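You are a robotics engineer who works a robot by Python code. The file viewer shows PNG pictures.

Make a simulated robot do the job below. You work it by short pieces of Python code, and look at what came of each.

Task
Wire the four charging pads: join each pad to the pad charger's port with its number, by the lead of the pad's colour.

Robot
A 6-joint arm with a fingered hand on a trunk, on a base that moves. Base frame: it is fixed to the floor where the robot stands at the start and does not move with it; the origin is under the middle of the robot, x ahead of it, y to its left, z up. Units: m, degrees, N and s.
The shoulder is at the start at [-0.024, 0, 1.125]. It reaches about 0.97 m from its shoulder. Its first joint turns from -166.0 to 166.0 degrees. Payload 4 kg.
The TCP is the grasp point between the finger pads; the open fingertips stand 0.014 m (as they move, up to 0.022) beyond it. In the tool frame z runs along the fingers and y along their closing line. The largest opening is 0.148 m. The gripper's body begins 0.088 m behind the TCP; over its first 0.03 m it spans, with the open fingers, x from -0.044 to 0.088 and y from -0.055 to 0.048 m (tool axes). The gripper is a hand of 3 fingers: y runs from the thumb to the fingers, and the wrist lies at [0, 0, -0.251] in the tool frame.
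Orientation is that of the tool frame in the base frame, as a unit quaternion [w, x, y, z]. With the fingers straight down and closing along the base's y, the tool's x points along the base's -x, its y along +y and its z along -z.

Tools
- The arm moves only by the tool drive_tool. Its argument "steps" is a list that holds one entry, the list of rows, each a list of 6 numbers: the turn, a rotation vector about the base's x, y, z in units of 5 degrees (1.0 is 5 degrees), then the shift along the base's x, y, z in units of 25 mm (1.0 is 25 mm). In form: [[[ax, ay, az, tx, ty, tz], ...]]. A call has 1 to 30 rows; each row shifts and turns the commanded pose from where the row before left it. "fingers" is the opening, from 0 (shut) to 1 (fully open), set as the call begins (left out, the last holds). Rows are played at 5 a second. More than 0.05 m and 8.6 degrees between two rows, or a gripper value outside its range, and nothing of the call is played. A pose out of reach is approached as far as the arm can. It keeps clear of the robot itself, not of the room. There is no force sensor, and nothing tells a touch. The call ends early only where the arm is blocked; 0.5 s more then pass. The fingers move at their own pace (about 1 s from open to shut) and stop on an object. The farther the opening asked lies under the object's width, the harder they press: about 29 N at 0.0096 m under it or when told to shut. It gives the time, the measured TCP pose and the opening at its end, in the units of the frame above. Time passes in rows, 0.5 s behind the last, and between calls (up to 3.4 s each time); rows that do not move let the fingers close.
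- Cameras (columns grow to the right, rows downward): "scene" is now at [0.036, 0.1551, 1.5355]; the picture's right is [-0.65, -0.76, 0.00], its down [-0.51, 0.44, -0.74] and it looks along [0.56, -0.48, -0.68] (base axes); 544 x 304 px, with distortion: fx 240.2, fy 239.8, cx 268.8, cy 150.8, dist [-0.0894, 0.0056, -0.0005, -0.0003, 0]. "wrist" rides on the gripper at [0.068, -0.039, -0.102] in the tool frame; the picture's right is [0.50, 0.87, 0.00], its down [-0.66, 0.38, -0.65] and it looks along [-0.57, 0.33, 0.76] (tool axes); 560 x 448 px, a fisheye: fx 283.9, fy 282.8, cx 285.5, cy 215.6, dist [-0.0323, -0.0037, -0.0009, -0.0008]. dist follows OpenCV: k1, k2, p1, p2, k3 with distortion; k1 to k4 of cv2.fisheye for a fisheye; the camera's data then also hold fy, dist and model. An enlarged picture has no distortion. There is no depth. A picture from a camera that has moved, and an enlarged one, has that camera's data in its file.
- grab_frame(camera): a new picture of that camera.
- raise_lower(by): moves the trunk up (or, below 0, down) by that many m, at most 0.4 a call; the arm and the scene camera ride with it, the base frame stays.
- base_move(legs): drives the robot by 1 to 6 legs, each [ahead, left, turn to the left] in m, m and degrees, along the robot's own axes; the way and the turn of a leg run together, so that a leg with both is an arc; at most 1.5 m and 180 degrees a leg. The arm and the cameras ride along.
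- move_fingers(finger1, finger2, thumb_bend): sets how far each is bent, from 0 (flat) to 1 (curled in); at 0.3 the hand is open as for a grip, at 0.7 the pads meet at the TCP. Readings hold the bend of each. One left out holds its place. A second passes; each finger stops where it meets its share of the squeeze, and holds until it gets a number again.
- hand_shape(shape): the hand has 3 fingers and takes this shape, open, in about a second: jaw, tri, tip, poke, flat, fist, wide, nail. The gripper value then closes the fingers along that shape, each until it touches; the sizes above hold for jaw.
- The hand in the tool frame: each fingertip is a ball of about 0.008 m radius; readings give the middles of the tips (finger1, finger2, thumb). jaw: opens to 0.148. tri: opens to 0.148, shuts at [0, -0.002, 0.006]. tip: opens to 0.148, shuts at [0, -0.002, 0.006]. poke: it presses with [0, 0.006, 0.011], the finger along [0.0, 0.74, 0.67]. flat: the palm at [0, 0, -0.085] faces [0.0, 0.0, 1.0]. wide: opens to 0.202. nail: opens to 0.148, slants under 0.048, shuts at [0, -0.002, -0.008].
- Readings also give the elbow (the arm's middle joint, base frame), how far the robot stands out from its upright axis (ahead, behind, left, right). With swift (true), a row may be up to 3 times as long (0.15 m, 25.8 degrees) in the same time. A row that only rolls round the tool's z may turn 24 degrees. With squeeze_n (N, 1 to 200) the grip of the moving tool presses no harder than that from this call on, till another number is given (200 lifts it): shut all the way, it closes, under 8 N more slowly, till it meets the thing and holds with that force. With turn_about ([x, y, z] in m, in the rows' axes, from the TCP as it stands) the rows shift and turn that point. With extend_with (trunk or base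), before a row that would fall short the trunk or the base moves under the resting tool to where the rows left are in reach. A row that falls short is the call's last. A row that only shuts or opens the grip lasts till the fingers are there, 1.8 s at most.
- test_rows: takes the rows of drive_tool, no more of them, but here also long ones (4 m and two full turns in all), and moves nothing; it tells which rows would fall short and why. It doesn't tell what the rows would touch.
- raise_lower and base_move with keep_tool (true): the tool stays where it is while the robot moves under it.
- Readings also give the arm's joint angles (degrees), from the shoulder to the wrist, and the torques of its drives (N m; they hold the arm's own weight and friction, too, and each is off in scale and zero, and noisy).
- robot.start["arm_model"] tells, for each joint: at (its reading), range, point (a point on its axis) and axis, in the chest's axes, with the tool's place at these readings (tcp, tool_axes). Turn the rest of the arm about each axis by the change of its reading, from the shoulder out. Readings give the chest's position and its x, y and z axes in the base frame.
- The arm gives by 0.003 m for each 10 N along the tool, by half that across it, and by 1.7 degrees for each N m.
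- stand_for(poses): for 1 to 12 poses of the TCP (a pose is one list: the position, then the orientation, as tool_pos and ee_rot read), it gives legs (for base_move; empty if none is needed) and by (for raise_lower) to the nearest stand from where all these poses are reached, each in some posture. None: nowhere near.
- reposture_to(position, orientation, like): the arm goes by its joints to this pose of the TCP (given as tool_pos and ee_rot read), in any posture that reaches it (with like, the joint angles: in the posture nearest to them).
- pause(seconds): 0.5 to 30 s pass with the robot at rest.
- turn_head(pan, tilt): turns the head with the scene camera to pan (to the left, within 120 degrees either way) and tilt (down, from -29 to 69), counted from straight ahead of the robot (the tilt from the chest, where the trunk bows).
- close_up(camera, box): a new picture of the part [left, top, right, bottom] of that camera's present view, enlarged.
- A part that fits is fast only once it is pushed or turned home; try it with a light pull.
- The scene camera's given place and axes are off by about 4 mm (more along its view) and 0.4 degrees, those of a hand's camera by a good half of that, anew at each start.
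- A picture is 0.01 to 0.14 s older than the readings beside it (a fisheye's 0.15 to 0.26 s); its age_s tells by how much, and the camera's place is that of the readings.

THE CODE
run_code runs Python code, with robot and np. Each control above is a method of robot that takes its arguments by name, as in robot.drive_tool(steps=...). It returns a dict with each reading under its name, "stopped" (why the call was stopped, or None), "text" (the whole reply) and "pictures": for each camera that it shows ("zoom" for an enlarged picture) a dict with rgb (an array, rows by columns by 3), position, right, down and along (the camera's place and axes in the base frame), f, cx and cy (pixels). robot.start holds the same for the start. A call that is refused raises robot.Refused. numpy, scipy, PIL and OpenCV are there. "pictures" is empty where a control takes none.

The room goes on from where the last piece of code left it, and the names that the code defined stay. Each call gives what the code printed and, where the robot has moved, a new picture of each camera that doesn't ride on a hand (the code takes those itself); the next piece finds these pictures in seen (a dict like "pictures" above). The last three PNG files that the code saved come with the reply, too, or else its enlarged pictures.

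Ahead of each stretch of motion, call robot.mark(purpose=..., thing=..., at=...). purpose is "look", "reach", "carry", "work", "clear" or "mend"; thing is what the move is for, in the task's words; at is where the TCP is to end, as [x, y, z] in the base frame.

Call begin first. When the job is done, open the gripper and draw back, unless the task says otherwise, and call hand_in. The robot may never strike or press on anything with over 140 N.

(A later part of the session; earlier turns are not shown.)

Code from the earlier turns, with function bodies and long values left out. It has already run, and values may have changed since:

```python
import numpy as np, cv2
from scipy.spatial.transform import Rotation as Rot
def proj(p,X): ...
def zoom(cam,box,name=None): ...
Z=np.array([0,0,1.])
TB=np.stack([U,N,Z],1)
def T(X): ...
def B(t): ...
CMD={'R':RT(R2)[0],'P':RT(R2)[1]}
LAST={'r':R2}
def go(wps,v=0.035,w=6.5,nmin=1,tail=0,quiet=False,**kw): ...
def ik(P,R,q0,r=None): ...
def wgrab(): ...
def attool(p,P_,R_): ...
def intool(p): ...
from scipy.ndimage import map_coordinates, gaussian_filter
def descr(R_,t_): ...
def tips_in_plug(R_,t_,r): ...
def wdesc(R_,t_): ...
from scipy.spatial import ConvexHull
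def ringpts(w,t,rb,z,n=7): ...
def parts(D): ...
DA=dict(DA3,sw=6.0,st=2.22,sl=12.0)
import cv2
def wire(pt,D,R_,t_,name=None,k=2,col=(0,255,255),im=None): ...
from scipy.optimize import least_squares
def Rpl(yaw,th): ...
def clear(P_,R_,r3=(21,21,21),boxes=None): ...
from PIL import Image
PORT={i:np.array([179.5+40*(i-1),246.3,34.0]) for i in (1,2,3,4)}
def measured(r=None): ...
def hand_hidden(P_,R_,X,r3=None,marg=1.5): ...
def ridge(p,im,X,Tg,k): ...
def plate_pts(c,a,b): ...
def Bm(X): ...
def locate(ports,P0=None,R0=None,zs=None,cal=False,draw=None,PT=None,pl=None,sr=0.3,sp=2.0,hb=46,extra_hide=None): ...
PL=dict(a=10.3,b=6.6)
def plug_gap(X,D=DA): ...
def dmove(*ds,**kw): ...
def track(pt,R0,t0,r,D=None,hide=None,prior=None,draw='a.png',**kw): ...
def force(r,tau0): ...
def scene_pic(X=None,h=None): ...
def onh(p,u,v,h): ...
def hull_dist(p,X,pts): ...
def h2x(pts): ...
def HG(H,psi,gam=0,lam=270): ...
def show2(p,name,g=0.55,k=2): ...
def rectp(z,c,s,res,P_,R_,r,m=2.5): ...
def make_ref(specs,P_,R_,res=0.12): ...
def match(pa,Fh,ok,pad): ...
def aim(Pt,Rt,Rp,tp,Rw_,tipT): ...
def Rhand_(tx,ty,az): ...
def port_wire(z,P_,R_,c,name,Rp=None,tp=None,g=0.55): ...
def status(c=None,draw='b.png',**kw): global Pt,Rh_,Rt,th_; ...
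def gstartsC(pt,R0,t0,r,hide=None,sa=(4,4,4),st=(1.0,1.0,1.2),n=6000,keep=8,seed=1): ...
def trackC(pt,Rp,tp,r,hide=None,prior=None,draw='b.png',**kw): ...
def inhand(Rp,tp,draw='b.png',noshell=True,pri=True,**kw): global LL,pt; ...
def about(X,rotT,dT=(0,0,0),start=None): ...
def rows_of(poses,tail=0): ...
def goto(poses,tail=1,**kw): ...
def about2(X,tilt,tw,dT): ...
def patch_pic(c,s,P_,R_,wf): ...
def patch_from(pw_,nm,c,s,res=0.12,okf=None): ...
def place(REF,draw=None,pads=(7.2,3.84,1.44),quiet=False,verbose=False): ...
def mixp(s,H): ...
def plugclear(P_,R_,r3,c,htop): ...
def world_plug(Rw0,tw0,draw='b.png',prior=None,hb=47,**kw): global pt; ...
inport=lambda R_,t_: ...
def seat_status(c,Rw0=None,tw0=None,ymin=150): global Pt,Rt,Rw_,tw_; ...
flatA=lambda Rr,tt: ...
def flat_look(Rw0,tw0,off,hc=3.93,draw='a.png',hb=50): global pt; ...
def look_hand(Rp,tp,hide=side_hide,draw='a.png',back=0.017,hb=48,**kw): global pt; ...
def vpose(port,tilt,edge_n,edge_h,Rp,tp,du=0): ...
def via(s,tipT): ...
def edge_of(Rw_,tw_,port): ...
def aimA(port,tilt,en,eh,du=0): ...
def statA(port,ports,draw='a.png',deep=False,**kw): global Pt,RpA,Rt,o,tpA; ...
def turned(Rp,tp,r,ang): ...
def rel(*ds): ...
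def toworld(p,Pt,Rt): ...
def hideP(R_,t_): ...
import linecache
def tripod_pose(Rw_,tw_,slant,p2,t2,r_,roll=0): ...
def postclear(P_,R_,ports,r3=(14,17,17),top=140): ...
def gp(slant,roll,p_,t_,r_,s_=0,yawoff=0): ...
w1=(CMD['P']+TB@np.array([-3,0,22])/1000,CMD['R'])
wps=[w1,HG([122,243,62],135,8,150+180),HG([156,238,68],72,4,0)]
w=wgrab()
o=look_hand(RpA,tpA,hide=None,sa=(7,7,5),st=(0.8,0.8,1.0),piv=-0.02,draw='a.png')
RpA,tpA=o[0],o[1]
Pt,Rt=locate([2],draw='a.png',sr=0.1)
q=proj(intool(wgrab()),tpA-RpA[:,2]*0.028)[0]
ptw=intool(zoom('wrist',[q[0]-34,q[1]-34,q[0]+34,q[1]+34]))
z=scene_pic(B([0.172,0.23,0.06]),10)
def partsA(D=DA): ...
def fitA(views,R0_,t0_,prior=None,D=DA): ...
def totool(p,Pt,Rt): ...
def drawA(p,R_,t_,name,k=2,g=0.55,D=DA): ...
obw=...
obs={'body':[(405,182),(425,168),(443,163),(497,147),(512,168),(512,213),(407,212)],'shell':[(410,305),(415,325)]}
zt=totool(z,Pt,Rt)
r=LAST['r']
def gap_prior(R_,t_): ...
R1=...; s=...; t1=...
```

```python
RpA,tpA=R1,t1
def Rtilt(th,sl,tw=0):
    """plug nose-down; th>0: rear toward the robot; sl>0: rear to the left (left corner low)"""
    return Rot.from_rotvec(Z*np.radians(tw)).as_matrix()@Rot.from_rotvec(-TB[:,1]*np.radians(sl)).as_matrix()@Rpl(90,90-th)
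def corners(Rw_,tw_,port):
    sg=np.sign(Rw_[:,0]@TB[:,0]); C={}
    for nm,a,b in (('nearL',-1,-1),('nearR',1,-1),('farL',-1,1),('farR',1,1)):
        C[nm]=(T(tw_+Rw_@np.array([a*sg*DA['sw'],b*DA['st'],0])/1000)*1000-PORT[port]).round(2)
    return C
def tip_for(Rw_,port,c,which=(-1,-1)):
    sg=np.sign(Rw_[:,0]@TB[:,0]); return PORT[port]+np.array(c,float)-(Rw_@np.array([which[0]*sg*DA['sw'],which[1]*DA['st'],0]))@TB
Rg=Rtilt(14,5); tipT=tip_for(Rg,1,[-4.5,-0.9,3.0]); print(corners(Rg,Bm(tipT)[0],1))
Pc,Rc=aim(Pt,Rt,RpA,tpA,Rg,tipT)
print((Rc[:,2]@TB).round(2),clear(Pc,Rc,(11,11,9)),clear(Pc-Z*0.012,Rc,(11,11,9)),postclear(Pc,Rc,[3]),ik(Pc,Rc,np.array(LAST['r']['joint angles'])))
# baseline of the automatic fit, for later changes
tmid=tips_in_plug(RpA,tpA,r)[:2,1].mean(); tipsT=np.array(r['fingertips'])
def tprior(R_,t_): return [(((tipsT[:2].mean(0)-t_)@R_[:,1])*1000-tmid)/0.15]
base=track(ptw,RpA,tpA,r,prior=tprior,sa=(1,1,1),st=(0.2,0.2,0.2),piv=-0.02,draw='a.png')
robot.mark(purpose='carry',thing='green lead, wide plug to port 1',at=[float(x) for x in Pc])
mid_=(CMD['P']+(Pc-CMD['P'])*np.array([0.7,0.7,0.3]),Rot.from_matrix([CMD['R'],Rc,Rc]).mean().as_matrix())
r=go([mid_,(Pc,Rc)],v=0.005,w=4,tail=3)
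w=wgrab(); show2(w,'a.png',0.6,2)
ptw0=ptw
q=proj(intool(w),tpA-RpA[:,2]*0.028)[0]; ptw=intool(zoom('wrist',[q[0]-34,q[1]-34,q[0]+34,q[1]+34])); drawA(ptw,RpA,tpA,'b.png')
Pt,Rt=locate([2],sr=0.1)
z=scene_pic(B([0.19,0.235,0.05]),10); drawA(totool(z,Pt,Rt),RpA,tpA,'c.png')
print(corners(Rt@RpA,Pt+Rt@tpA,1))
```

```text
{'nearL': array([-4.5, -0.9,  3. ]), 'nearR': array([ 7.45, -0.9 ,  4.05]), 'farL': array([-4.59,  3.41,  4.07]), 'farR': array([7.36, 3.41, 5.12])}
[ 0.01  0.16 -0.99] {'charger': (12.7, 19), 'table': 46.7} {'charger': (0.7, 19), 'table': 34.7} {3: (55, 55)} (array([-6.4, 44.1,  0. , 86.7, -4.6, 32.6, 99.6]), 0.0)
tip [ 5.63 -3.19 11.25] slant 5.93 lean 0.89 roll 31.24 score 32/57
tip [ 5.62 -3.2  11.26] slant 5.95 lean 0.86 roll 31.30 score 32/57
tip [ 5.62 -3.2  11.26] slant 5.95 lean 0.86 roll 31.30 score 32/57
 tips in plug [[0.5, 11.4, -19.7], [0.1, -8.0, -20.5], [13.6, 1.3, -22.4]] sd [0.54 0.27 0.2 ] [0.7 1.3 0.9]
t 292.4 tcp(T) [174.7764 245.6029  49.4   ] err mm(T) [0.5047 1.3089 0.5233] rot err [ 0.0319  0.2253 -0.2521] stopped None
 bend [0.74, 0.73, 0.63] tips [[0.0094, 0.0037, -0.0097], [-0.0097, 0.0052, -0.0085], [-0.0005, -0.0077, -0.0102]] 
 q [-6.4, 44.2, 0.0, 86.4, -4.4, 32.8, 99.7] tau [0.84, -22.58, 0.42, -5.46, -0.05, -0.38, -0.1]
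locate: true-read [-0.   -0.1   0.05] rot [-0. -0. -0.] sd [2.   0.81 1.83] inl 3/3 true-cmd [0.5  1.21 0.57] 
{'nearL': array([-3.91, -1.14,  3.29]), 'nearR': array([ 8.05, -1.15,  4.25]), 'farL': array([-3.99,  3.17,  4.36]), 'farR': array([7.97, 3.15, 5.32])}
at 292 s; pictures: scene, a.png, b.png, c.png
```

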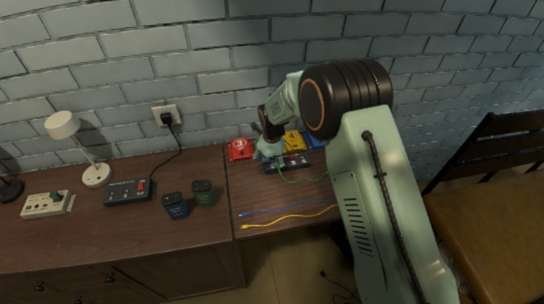

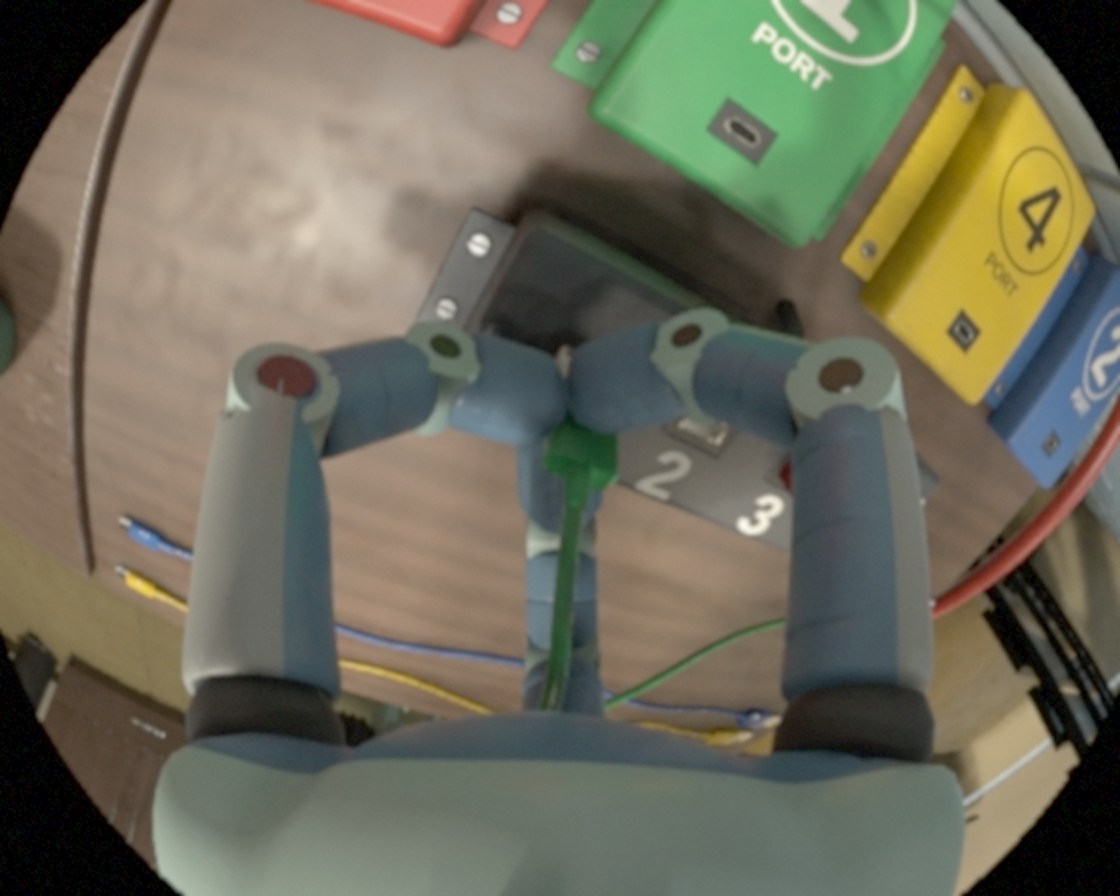

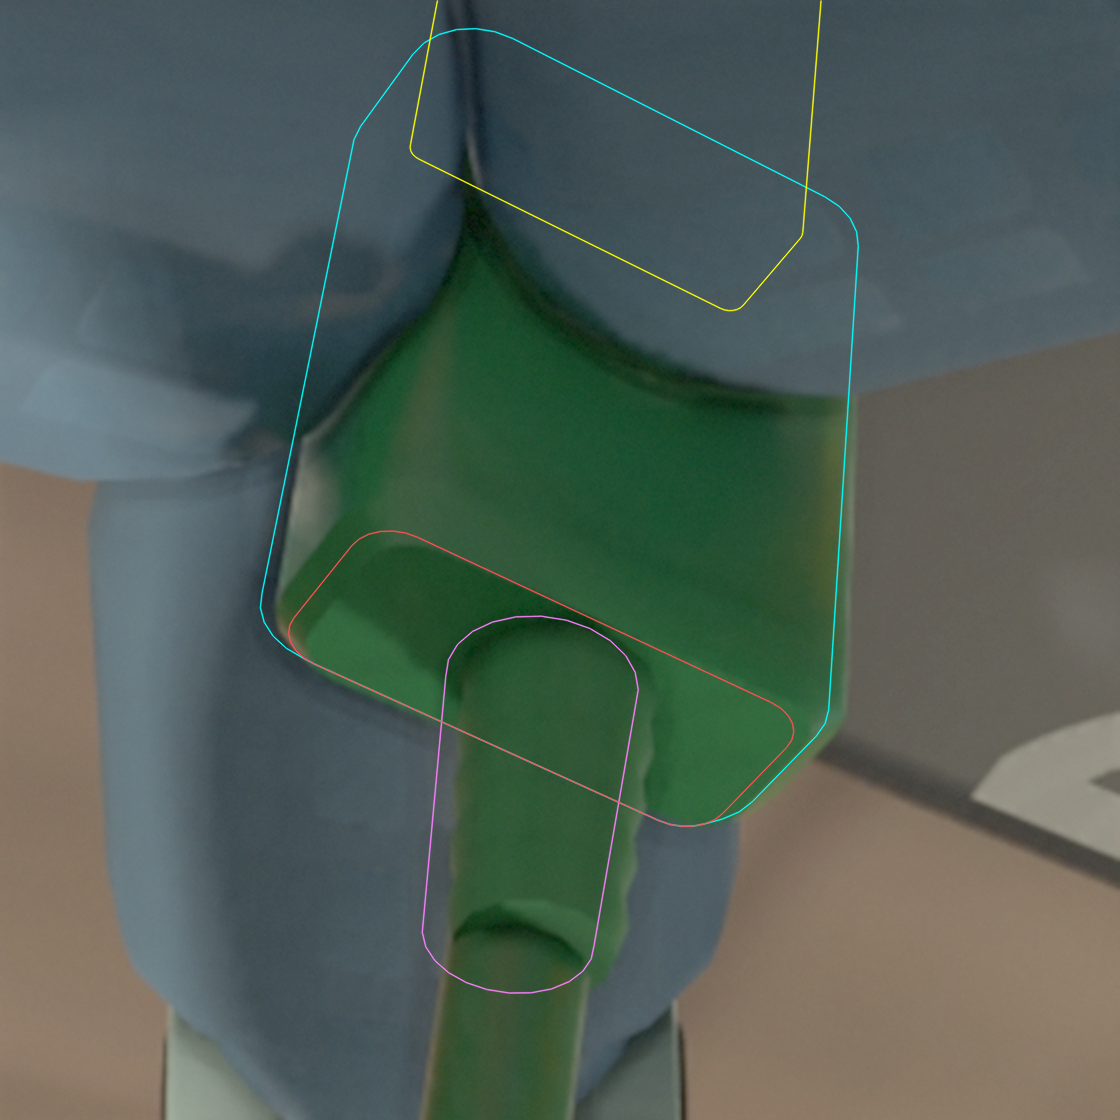

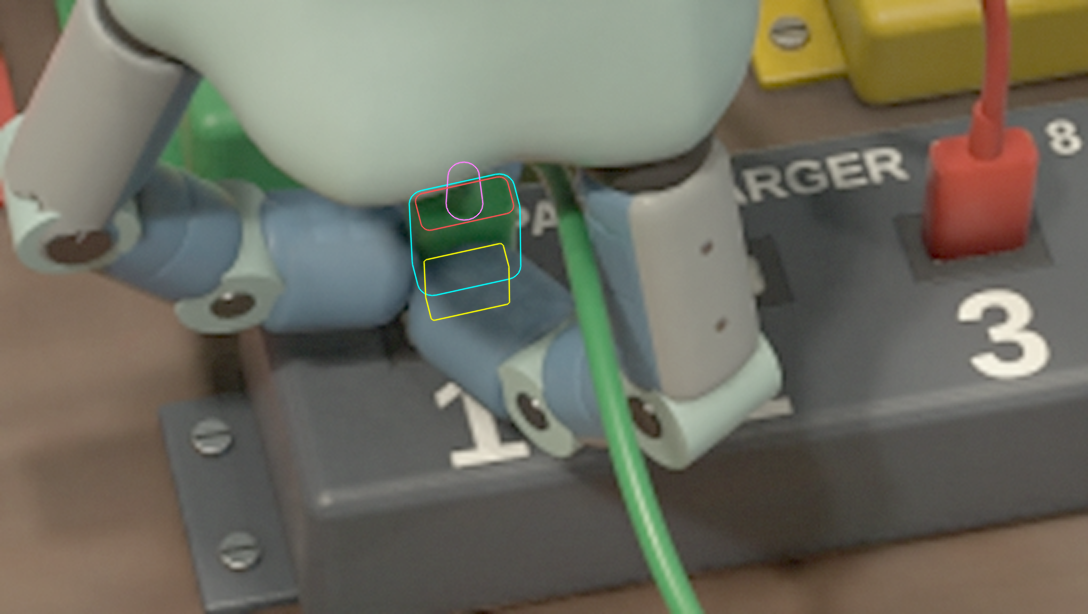

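```python
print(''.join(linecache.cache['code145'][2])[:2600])
tipsT=np.array(r['fingertips'])
o=track(ptw,RpA,tpA,r,prior=tprior,sa=(2,2,2),st=(0.4,0.4,0.4),piv=-0.02,draw='a.png')
drawA(ptw,o[0],o[1],'a.png')
def portA_wire(zp,P_,R_,ports,name,g=0.55):
    zw_=attool(zp,P_,R_); im=cv2.resize((255*(zp['rgb']/255.)**g).astype(np.uint8),None,fx=2,fy=2,interpolation=cv2.INTER_CUBIC)
    for i in ports:
        for L in (np.array([[a*10.3,b*6.6,0] for a,b in ((1,1),(-1,1),(-1,-1),(1,-1))]),np.array(ringpts(6.25,2.45,0.6,0))):
            cv2.polylines(im,[np.round(((proj(zw_,Bm(L+PORT[i]))+.5)*2-.5)*16).astype(np.int32)],True,(255,255,0),1,cv2.LINE_AA,4)
    Image.fromarray(im).save(name)
z2=zoom('wrist',[310,180,400,270]); portA_wire(z2,Pt,Rt,[2,3],'b.png')
z1=zoom('wrist',[255,140,315,200]); portA_wire(z1,Pt,Rt,[1],'c.png')
```

```text
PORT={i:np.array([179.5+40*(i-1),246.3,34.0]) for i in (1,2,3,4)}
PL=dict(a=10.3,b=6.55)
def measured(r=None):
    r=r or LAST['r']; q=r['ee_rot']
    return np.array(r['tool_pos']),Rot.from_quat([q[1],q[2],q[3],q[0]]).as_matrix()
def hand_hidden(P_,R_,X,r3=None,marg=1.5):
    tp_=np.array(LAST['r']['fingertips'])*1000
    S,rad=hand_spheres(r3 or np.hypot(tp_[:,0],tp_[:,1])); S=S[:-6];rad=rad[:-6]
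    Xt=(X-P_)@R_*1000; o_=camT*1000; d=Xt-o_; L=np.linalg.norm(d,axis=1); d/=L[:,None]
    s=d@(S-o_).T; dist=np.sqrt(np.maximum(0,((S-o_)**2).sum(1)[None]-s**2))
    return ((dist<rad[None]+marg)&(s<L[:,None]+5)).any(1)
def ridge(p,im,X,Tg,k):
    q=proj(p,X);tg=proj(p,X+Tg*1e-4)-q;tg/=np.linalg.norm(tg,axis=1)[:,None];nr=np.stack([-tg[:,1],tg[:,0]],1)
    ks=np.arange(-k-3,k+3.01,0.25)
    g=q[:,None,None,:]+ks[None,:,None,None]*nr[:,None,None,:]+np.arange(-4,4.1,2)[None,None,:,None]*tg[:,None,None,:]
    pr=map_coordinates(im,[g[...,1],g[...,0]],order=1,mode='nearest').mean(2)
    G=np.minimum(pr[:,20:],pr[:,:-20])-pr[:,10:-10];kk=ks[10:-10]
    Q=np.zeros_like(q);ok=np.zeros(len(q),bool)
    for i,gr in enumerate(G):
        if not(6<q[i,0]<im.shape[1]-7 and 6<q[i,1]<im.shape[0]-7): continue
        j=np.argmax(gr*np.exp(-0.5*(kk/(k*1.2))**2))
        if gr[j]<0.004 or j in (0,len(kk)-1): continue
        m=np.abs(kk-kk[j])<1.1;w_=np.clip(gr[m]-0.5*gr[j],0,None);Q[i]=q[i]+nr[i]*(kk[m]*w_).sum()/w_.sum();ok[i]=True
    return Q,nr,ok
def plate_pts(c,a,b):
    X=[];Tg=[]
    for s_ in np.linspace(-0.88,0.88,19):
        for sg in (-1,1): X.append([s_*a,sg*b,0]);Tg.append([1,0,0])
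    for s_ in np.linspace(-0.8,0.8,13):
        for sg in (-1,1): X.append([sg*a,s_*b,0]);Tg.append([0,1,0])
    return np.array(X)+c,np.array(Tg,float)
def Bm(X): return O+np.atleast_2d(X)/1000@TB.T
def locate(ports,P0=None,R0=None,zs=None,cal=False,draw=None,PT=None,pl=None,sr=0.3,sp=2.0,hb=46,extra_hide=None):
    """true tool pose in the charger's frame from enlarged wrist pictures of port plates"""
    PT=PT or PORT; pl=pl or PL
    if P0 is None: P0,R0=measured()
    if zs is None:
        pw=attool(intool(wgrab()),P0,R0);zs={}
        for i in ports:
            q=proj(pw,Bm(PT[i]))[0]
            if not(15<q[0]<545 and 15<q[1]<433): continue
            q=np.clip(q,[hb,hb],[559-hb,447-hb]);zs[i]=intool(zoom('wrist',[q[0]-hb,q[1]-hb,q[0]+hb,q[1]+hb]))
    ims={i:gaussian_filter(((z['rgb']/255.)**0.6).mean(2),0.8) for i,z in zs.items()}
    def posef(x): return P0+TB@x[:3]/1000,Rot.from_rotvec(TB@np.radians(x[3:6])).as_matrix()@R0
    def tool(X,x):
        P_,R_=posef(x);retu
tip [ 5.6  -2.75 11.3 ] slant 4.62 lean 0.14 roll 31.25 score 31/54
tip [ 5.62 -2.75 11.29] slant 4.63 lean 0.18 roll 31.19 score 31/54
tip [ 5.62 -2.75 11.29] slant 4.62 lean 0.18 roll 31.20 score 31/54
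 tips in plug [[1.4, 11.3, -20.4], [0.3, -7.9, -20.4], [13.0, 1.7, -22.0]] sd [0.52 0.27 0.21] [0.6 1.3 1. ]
at 292 s; pictures: a.png, b.png, c.png
```

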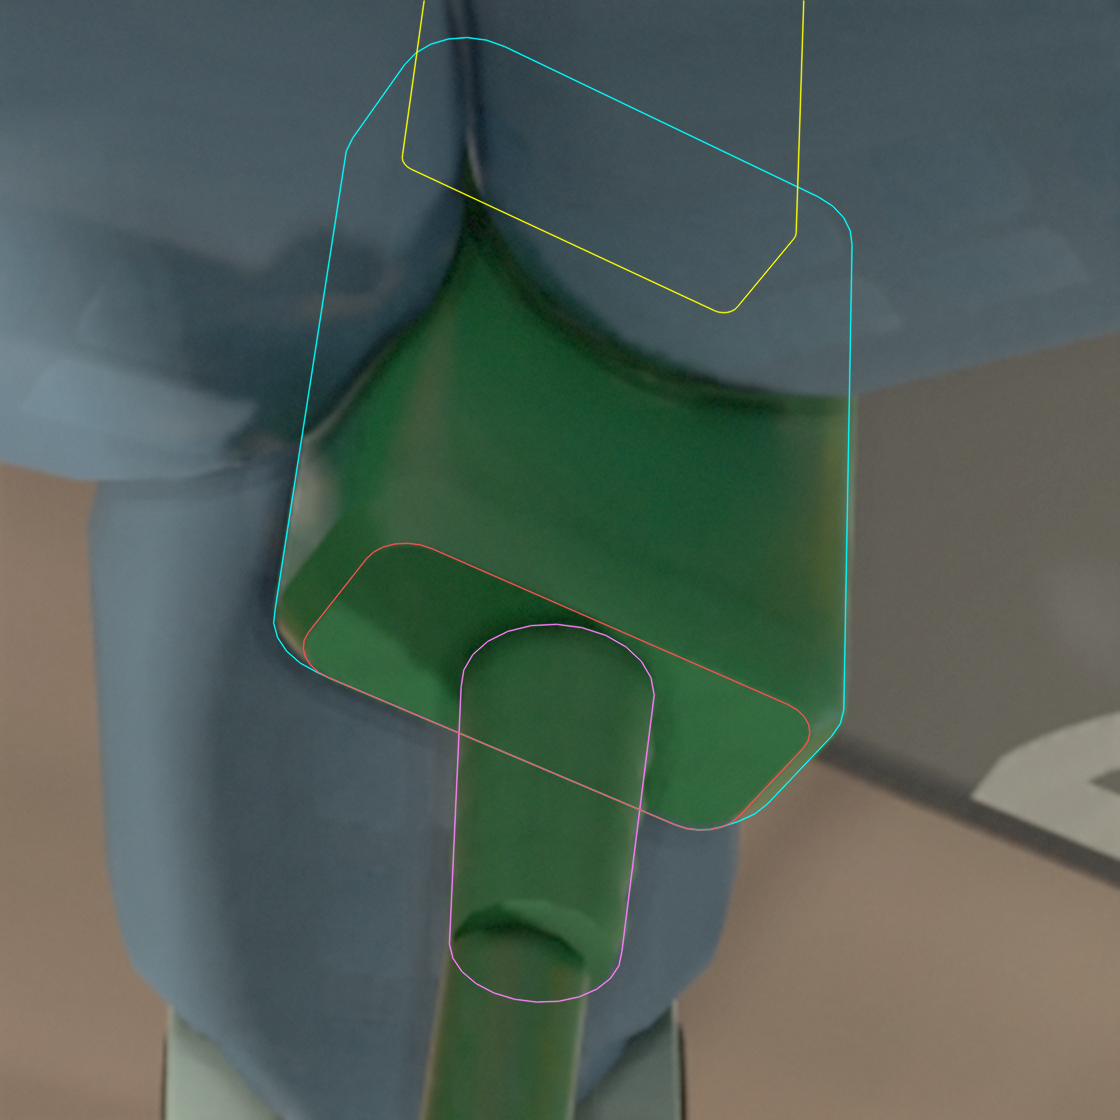

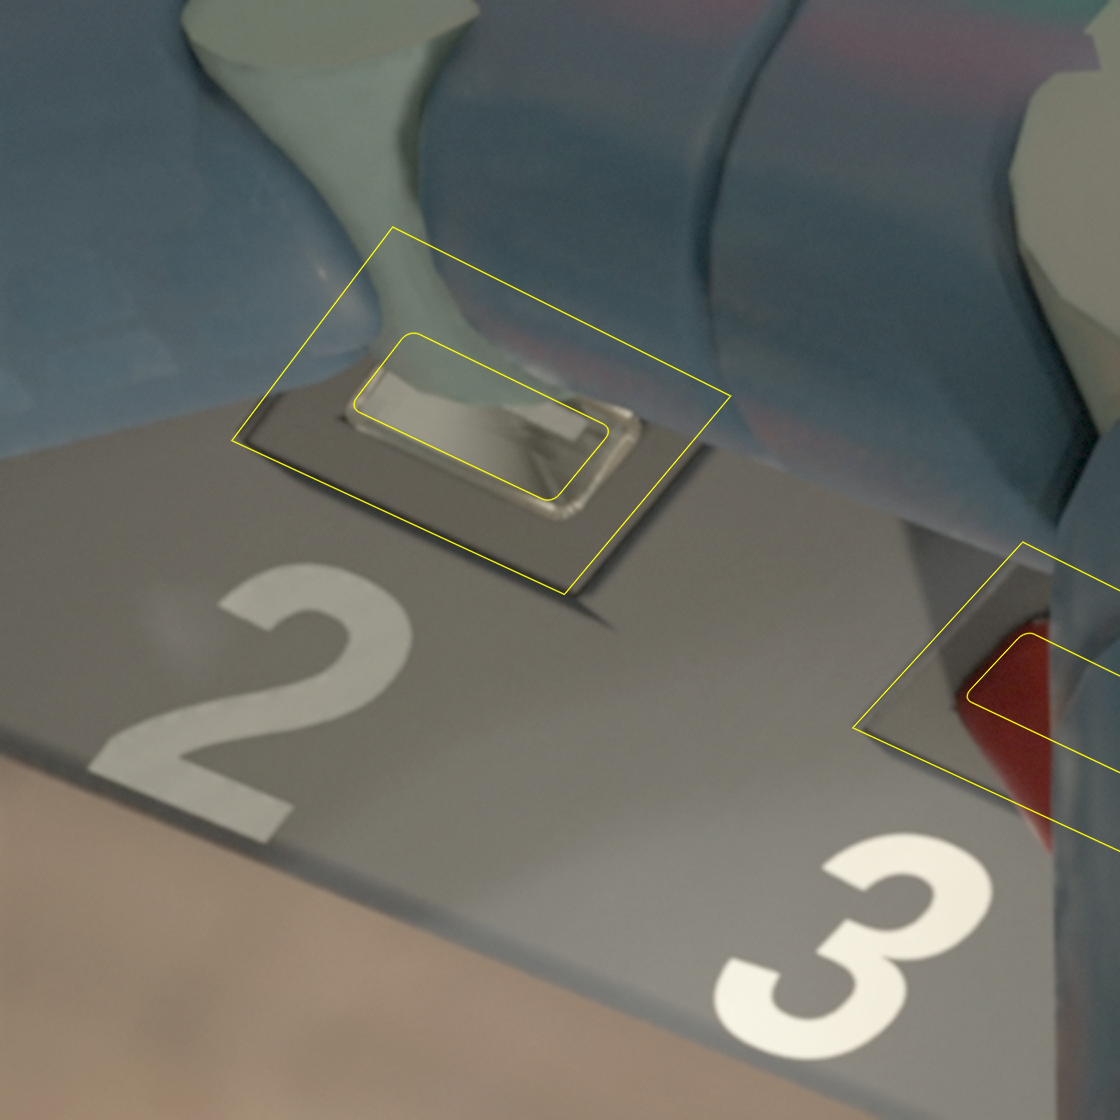

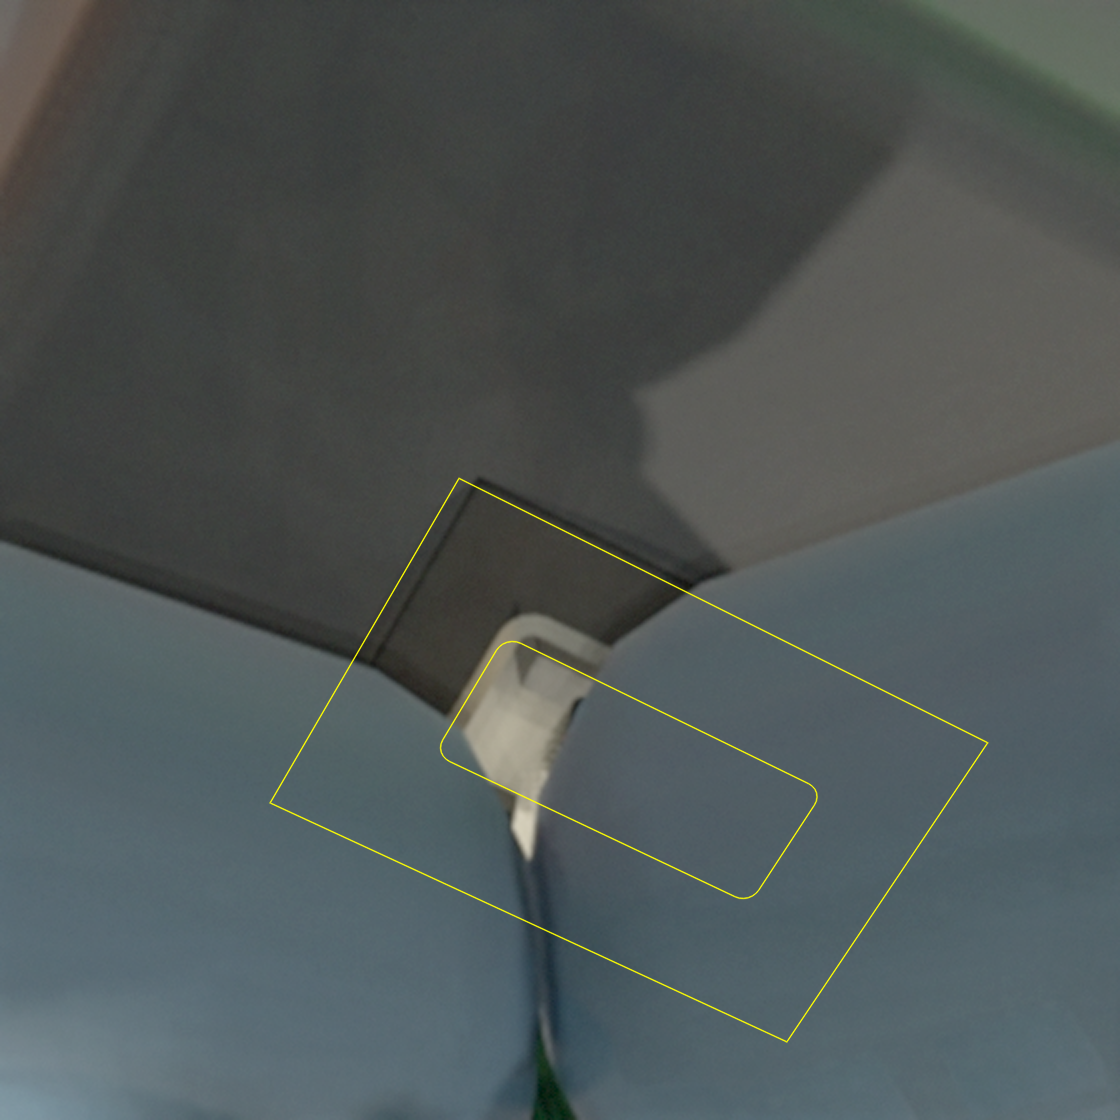

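```python
RpA,tpA=o[0],o[1]
def fit_hand(obs,P0,R0,sr=0.15,sp=1.5):
    """obs: (zoom picture, port, {'L':pts,'R':..,'N':..,'F':..}) picks at 2x"""
    def posef(x): return P0+TB@x[:3]/1000,Rot.from_rotvec(TB@np.radians(x[3:])).as_matrix()@R0
    def f(x):
        P_,R_=posef(x); res=[]
        for zp,i,ed in obs:
            pw_=attool(zp,P_,R_)
            for k_,pts in ed.items():
                for q in h2x(pts):
                    X=T(onh(pw_,q[0],q[1],34.0))*1000-PORT[i]
                    res.append({'L':X[0]+PL['a'],'R':X[0]-PL['a'],'N':X[1]+PL['b'],'F':X[1]-PL['b']}[k_]/0.12)
        return np.r_[res,x[:3]/sp,x[3:]/sr]
    s=least_squares(f,np.zeros(6),loss='soft_l1'); P_,R_=posef(s.x)
    print('true-cmd',((P_-CMD['P'])@TB*1000).round(2),'rot',s.x[3:].round(2),'sd',np.sqrt(np.diag(np.linalg.inv(s.jac.T@s.jac)))[:3].round(2),'res',s.fun[:-6].round(1))
    return P_,R_
Pt,Rt=fit_hand([(z1,1,{'L':[(476,483),(425,575),(375,662)],'F':[(490,485),(590,532),(690,582)]}),(z2,2,{'L':[(282,396),(247,441)],'N':[(300,470),(430,532),(560,594)],'R':[(578,595),(640,523),(705,450)]}),(z2,3,{'L':[(868,732),(950,645),(1025,565)],'N':[(900,752),(1000,800)]})],*measured())
print(corners(Rt@RpA,Pt+Rt@tpA,1)); print(wdesc(Rt@RpA,Pt+Rt@tpA))
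z1b=zoom('wrist',[270,165,296,191]); drawA(intool(z1b),RpA,tpA,'a.png',g=0.8); portA_wire(z1b,Pt,Rt,[1],'b.png',g=0.8)
drawA(totool(z,Pt,Rt),RpA,tpA,'c.png');
```

```text
true-cmd [0.04 0.77 0.15] rot [-0.02  0.12  0.25] sd [0.13 0.16 0.38] res [-0.4  0.4  0.7 -0.5  0.4  0.6 -0.1 -0.3  0.3 -0.1 -0.5 -1.4 -1.   0.1
  0.   0.6  1.   0.1 -0.3]
{'nearL': array([-4.83, -2.08,  3.03]), 'nearR': array([ 7.15, -1.9 ,  3.66]), 'farL': array([-4.95,  2.24,  4.03]), 'farR': array([7.03, 2.43, 4.66])}
tip [180.6  246.47  37.84] axis [ 0.048  0.227 -0.973] (yaw 78.1) top [-0.027  0.974  0.226]
at 292 s; pictures: a.png, b.png, c.png
```

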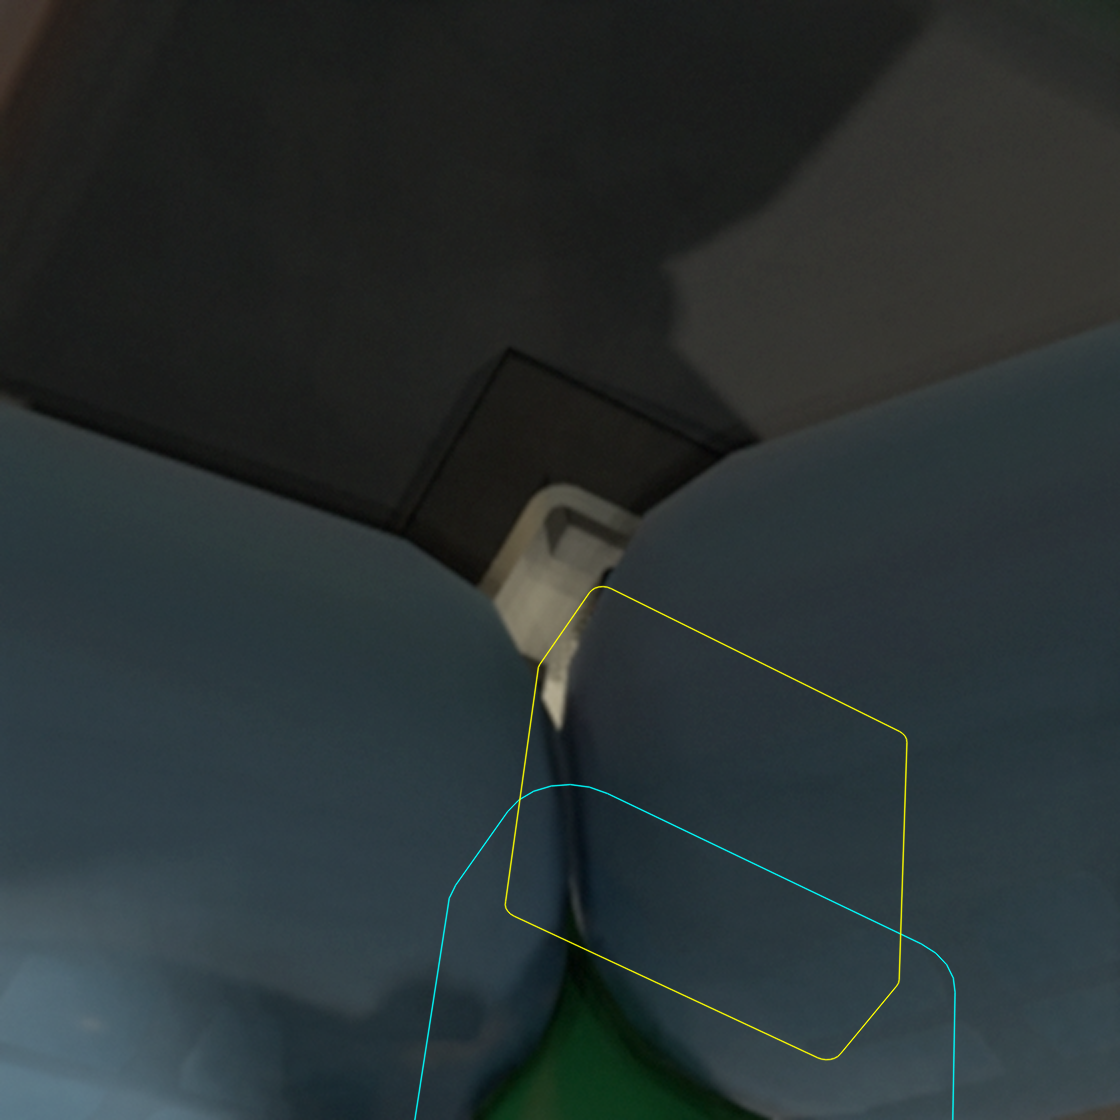

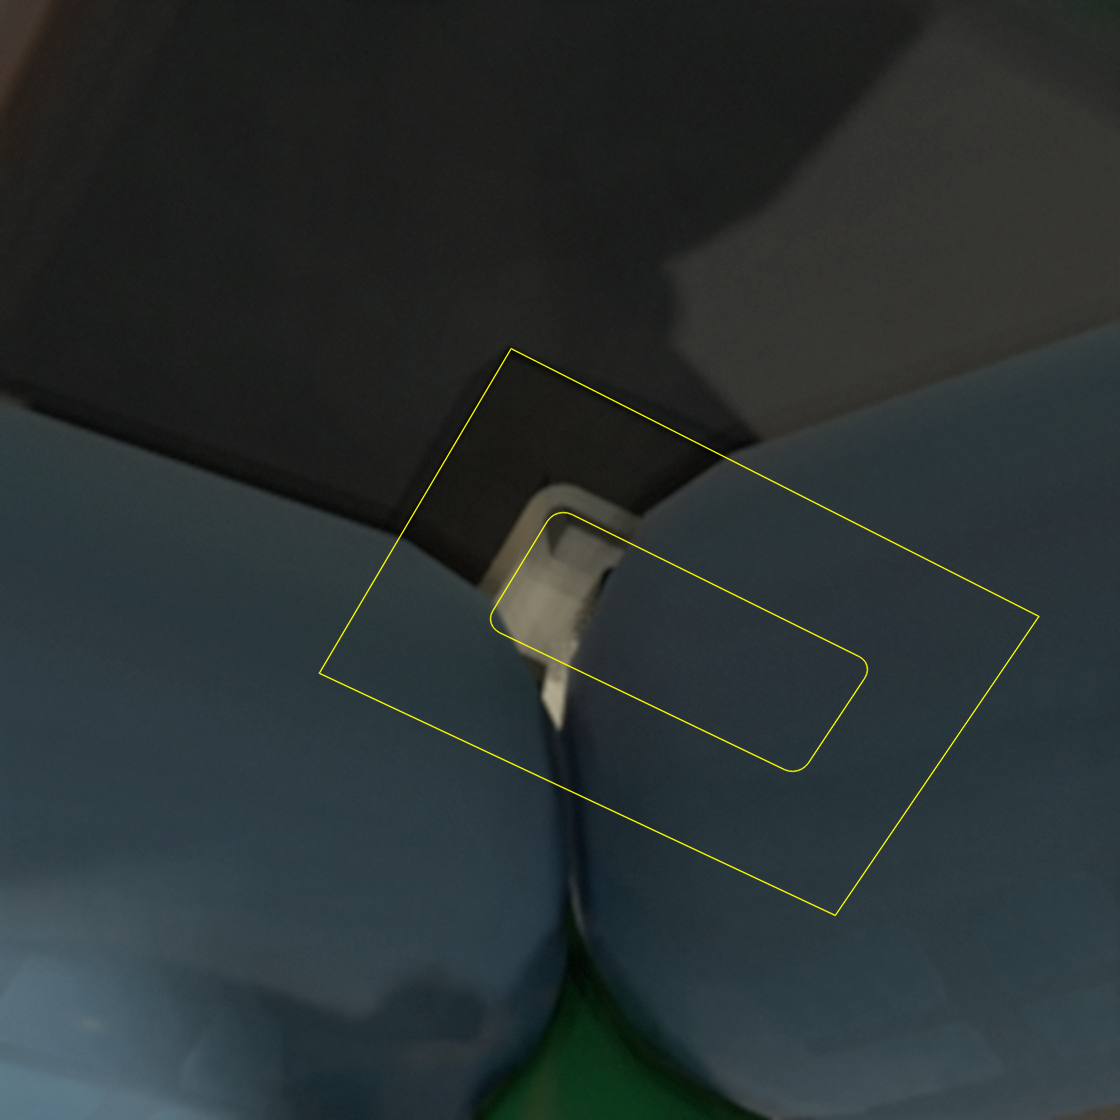

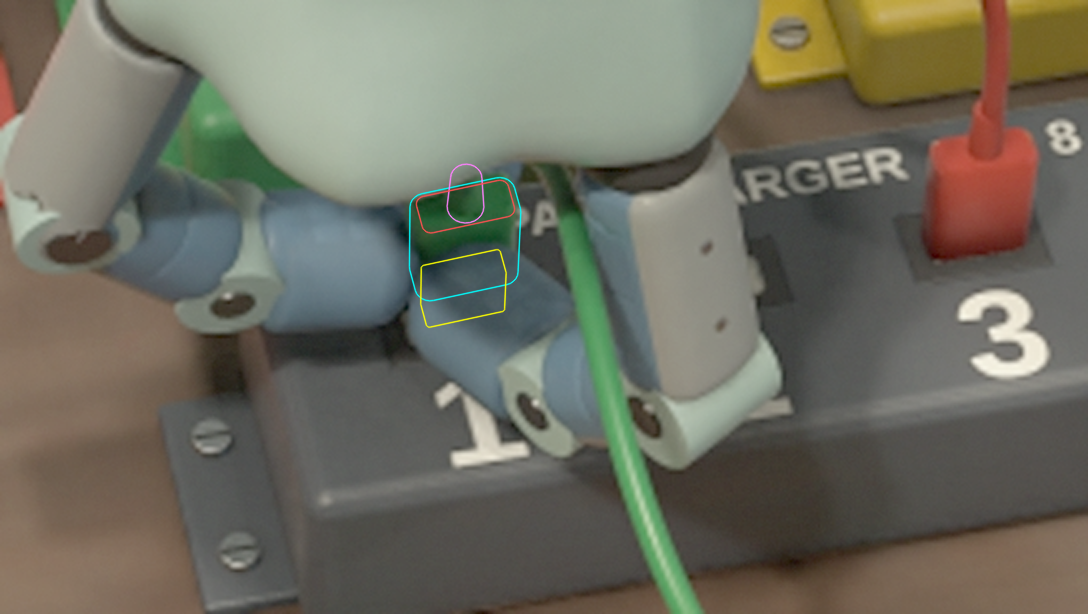

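```python
TAU0=LAST['r']['joint torques']
robot.mark(purpose='work',thing='green lead, wide plug into port 1',at=[float(x) for x in CMD['P']+TB@np.array([0,3,-12])/1000])
r=dmove([-1.05,0,-1.2],[0,-0.1,-1.9],[0,-0.1,-2.0],tail=3)
print('force',(force(r,TAU0)@TB).round(1))
def auto_hand(zs_,P0,R0,edges,k=(7,4),sr=0.15,sp=1.5,m=0.0,show_=True):
    """hand pose from the visible parts of port plates (dark seams)"""
    P_,R_=P0,R0
    ims=[gaussian_filter(((zp['rgb']/255.)**0.6).mean(2),0.8) for zp,_ in zs_]
    def posef(x): return P0+TB@x[:3]/1000,Rot.from_rotvec(TB@np.radians(x[3:])).as_matrix()@R0
    x=np.zeros(6)
    for kk in k:
        ob=[]
        for (zp,ports),im in zip(zs_,ims):
            for i in ports:
                X,Tg=plate_pts(PORT[i],PL['a'],PL['b']); keep=edges(i,X-PORT[i]); X=Bm(X[keep]); Tg=Tg[keep]@TB.T
                if not len(X): continue
                Q,Nn,ok=ridge(attool(zp,P_,R_),im,X,Tg,kk); ok&=~hand_hidden(P_,R_,X,marg=m); ob.append((zp,X[ok],Q[ok],Nn[ok]))
        def f(x):
            Pp,Rr=posef(x); return np.r_[np.concatenate([((proj(attool(zp,Pp,Rr),X)-Q)*Nn).sum(1)/1.0 for zp,X,Q,Nn in ob if len(X)]),x[:3]/sp,x[3:]/sr]
        s=least_squares(f,x,loss='soft_l1'); x=s.x; P_,R_=posef(x)
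    if show_: print('true-cmd',((P_-CMD['P'])@TB*1000).round(2),'rot',x[3:].round(2),'sd',np.sqrt(np.diag(np.linalg.inv(s.jac.T@s.jac)))[:3].round(2),'n',[len(o_[1]) for o_ in ob],'rms',np.sqrt((s.fun[:-6]**2).mean()).round(2))
    return P_,R_
def stateG():
    global Pt,Rt,o,ptw,z1,z2,tipsT
    r=LAST['r']; wf=wgrab()
    q=proj(intool(wf),tpA-RpA[:,2]*0.028)[0]; ptw=intool(zoom('wrist',[q[0]-34,q[1]-34,q[0]+34,q[1]+34]))
    o=track(ptw,RpA,tpA,r,prior=tprior,sa=(3,3,3),st=(0.4,0.4,0.5),piv=-0.02,draw='a.png'); drawA(ptw,o[0],o[1],'a.png')
    P0=CMD['P']+TB@np.array([0.2,1.0,0.5])/1000; R0=measured()[1]; pw_=attool(wf,P0,R0)
    q=proj(pw_,Bm(PORT[1]+[-6,3,0]))[0]; z1=zoom('wrist',[q[0]-46,q[1]-46,q[0]+46,q[1]+46])
    q=proj(pw_,Bm(PORT[2]+[15,0,0]))[0]; z2=zoom('wrist',[q[0]-46,q[1]-46,q[0]+46,q[1]+46])
    Pt,Rt=auto_hand([(z1,[1]),(z2,[2,3])],P0,R0,lambda i,X:np.ones(len(X),bool) if i<3 else X[:,0]<-5,k=(14,8,4),m=-0.8)
    portA_wire(z2,Pt,Rt,[2,3],'b.png'); portA_wire(z1,Pt,Rt,[1],'c.png',g=0.7)
    print(corners(Rt@o[0],Pt+Rt@o[1],1)); print(wdesc(Rt@o[0],Pt+Rt@o[1]))
stateG()
```

```text
t 293.7 tcp(T) [172.7468 245.4007  44.5   ] err mm(T) [-0.4749  1.3067  0.7233] rot err [ 0.049   0.1124 -0.261 ] stopped None
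 bend [0.74, 0.73, 0.63] tips [[0.0094, 0.0037, -0.0097], [-0.0097, 0.0052, -0.0085], [-0.0002, -0.0085, -0.0106]] 
 q [-6.5, 44.7, 0.0, 86.3, -4.5, 32.4, 99.9] tau [0.28, -21.89, 0.52, -4.84, 0.08, -0.44, 0.0]
force [-0.   1.   2.1]
tip [ 5.23 -2.58 11.08] slant 4.14 lean -1.18 roll 29.75 score 31/54
tip [ 5.24 -2.58 11.08] slant 4.14 lean -1.15 roll 29.76 score 31/54
tip [ 5.23 -2.58 11.08] slant 4.15 lean -1.17 roll 29.79 score 30/54
 tips in plug [[1.8, 11.3, -20.1], [0.2, -7.9, -20.2], [13.9, 1.7, -21.9]] sd [0.49 0.27 0.19] [0.6 1.2 0.9]
true-cmd [0.13 1.1  0.43] rot [0.02 0.04 0.27] sd [0.08 0.11 0.27] n [10, 28, 3] rms 0.44
{'nearL': array([-6.22, -1.81, -1.41]), 'nearR': array([ 5.78, -1.87, -1.09]), 'farL': array([-6.23,  2.51, -0.38]), 'farR': array([ 5.77,  2.45, -0.06])}
tip [179.27 246.62  33.27] axis [ 0.027  0.233 -0.972] (yaw 83.4) top [-0.002  0.973  0.233]
at 294 s; pictures: scene, a.png, b.png, c.png
```

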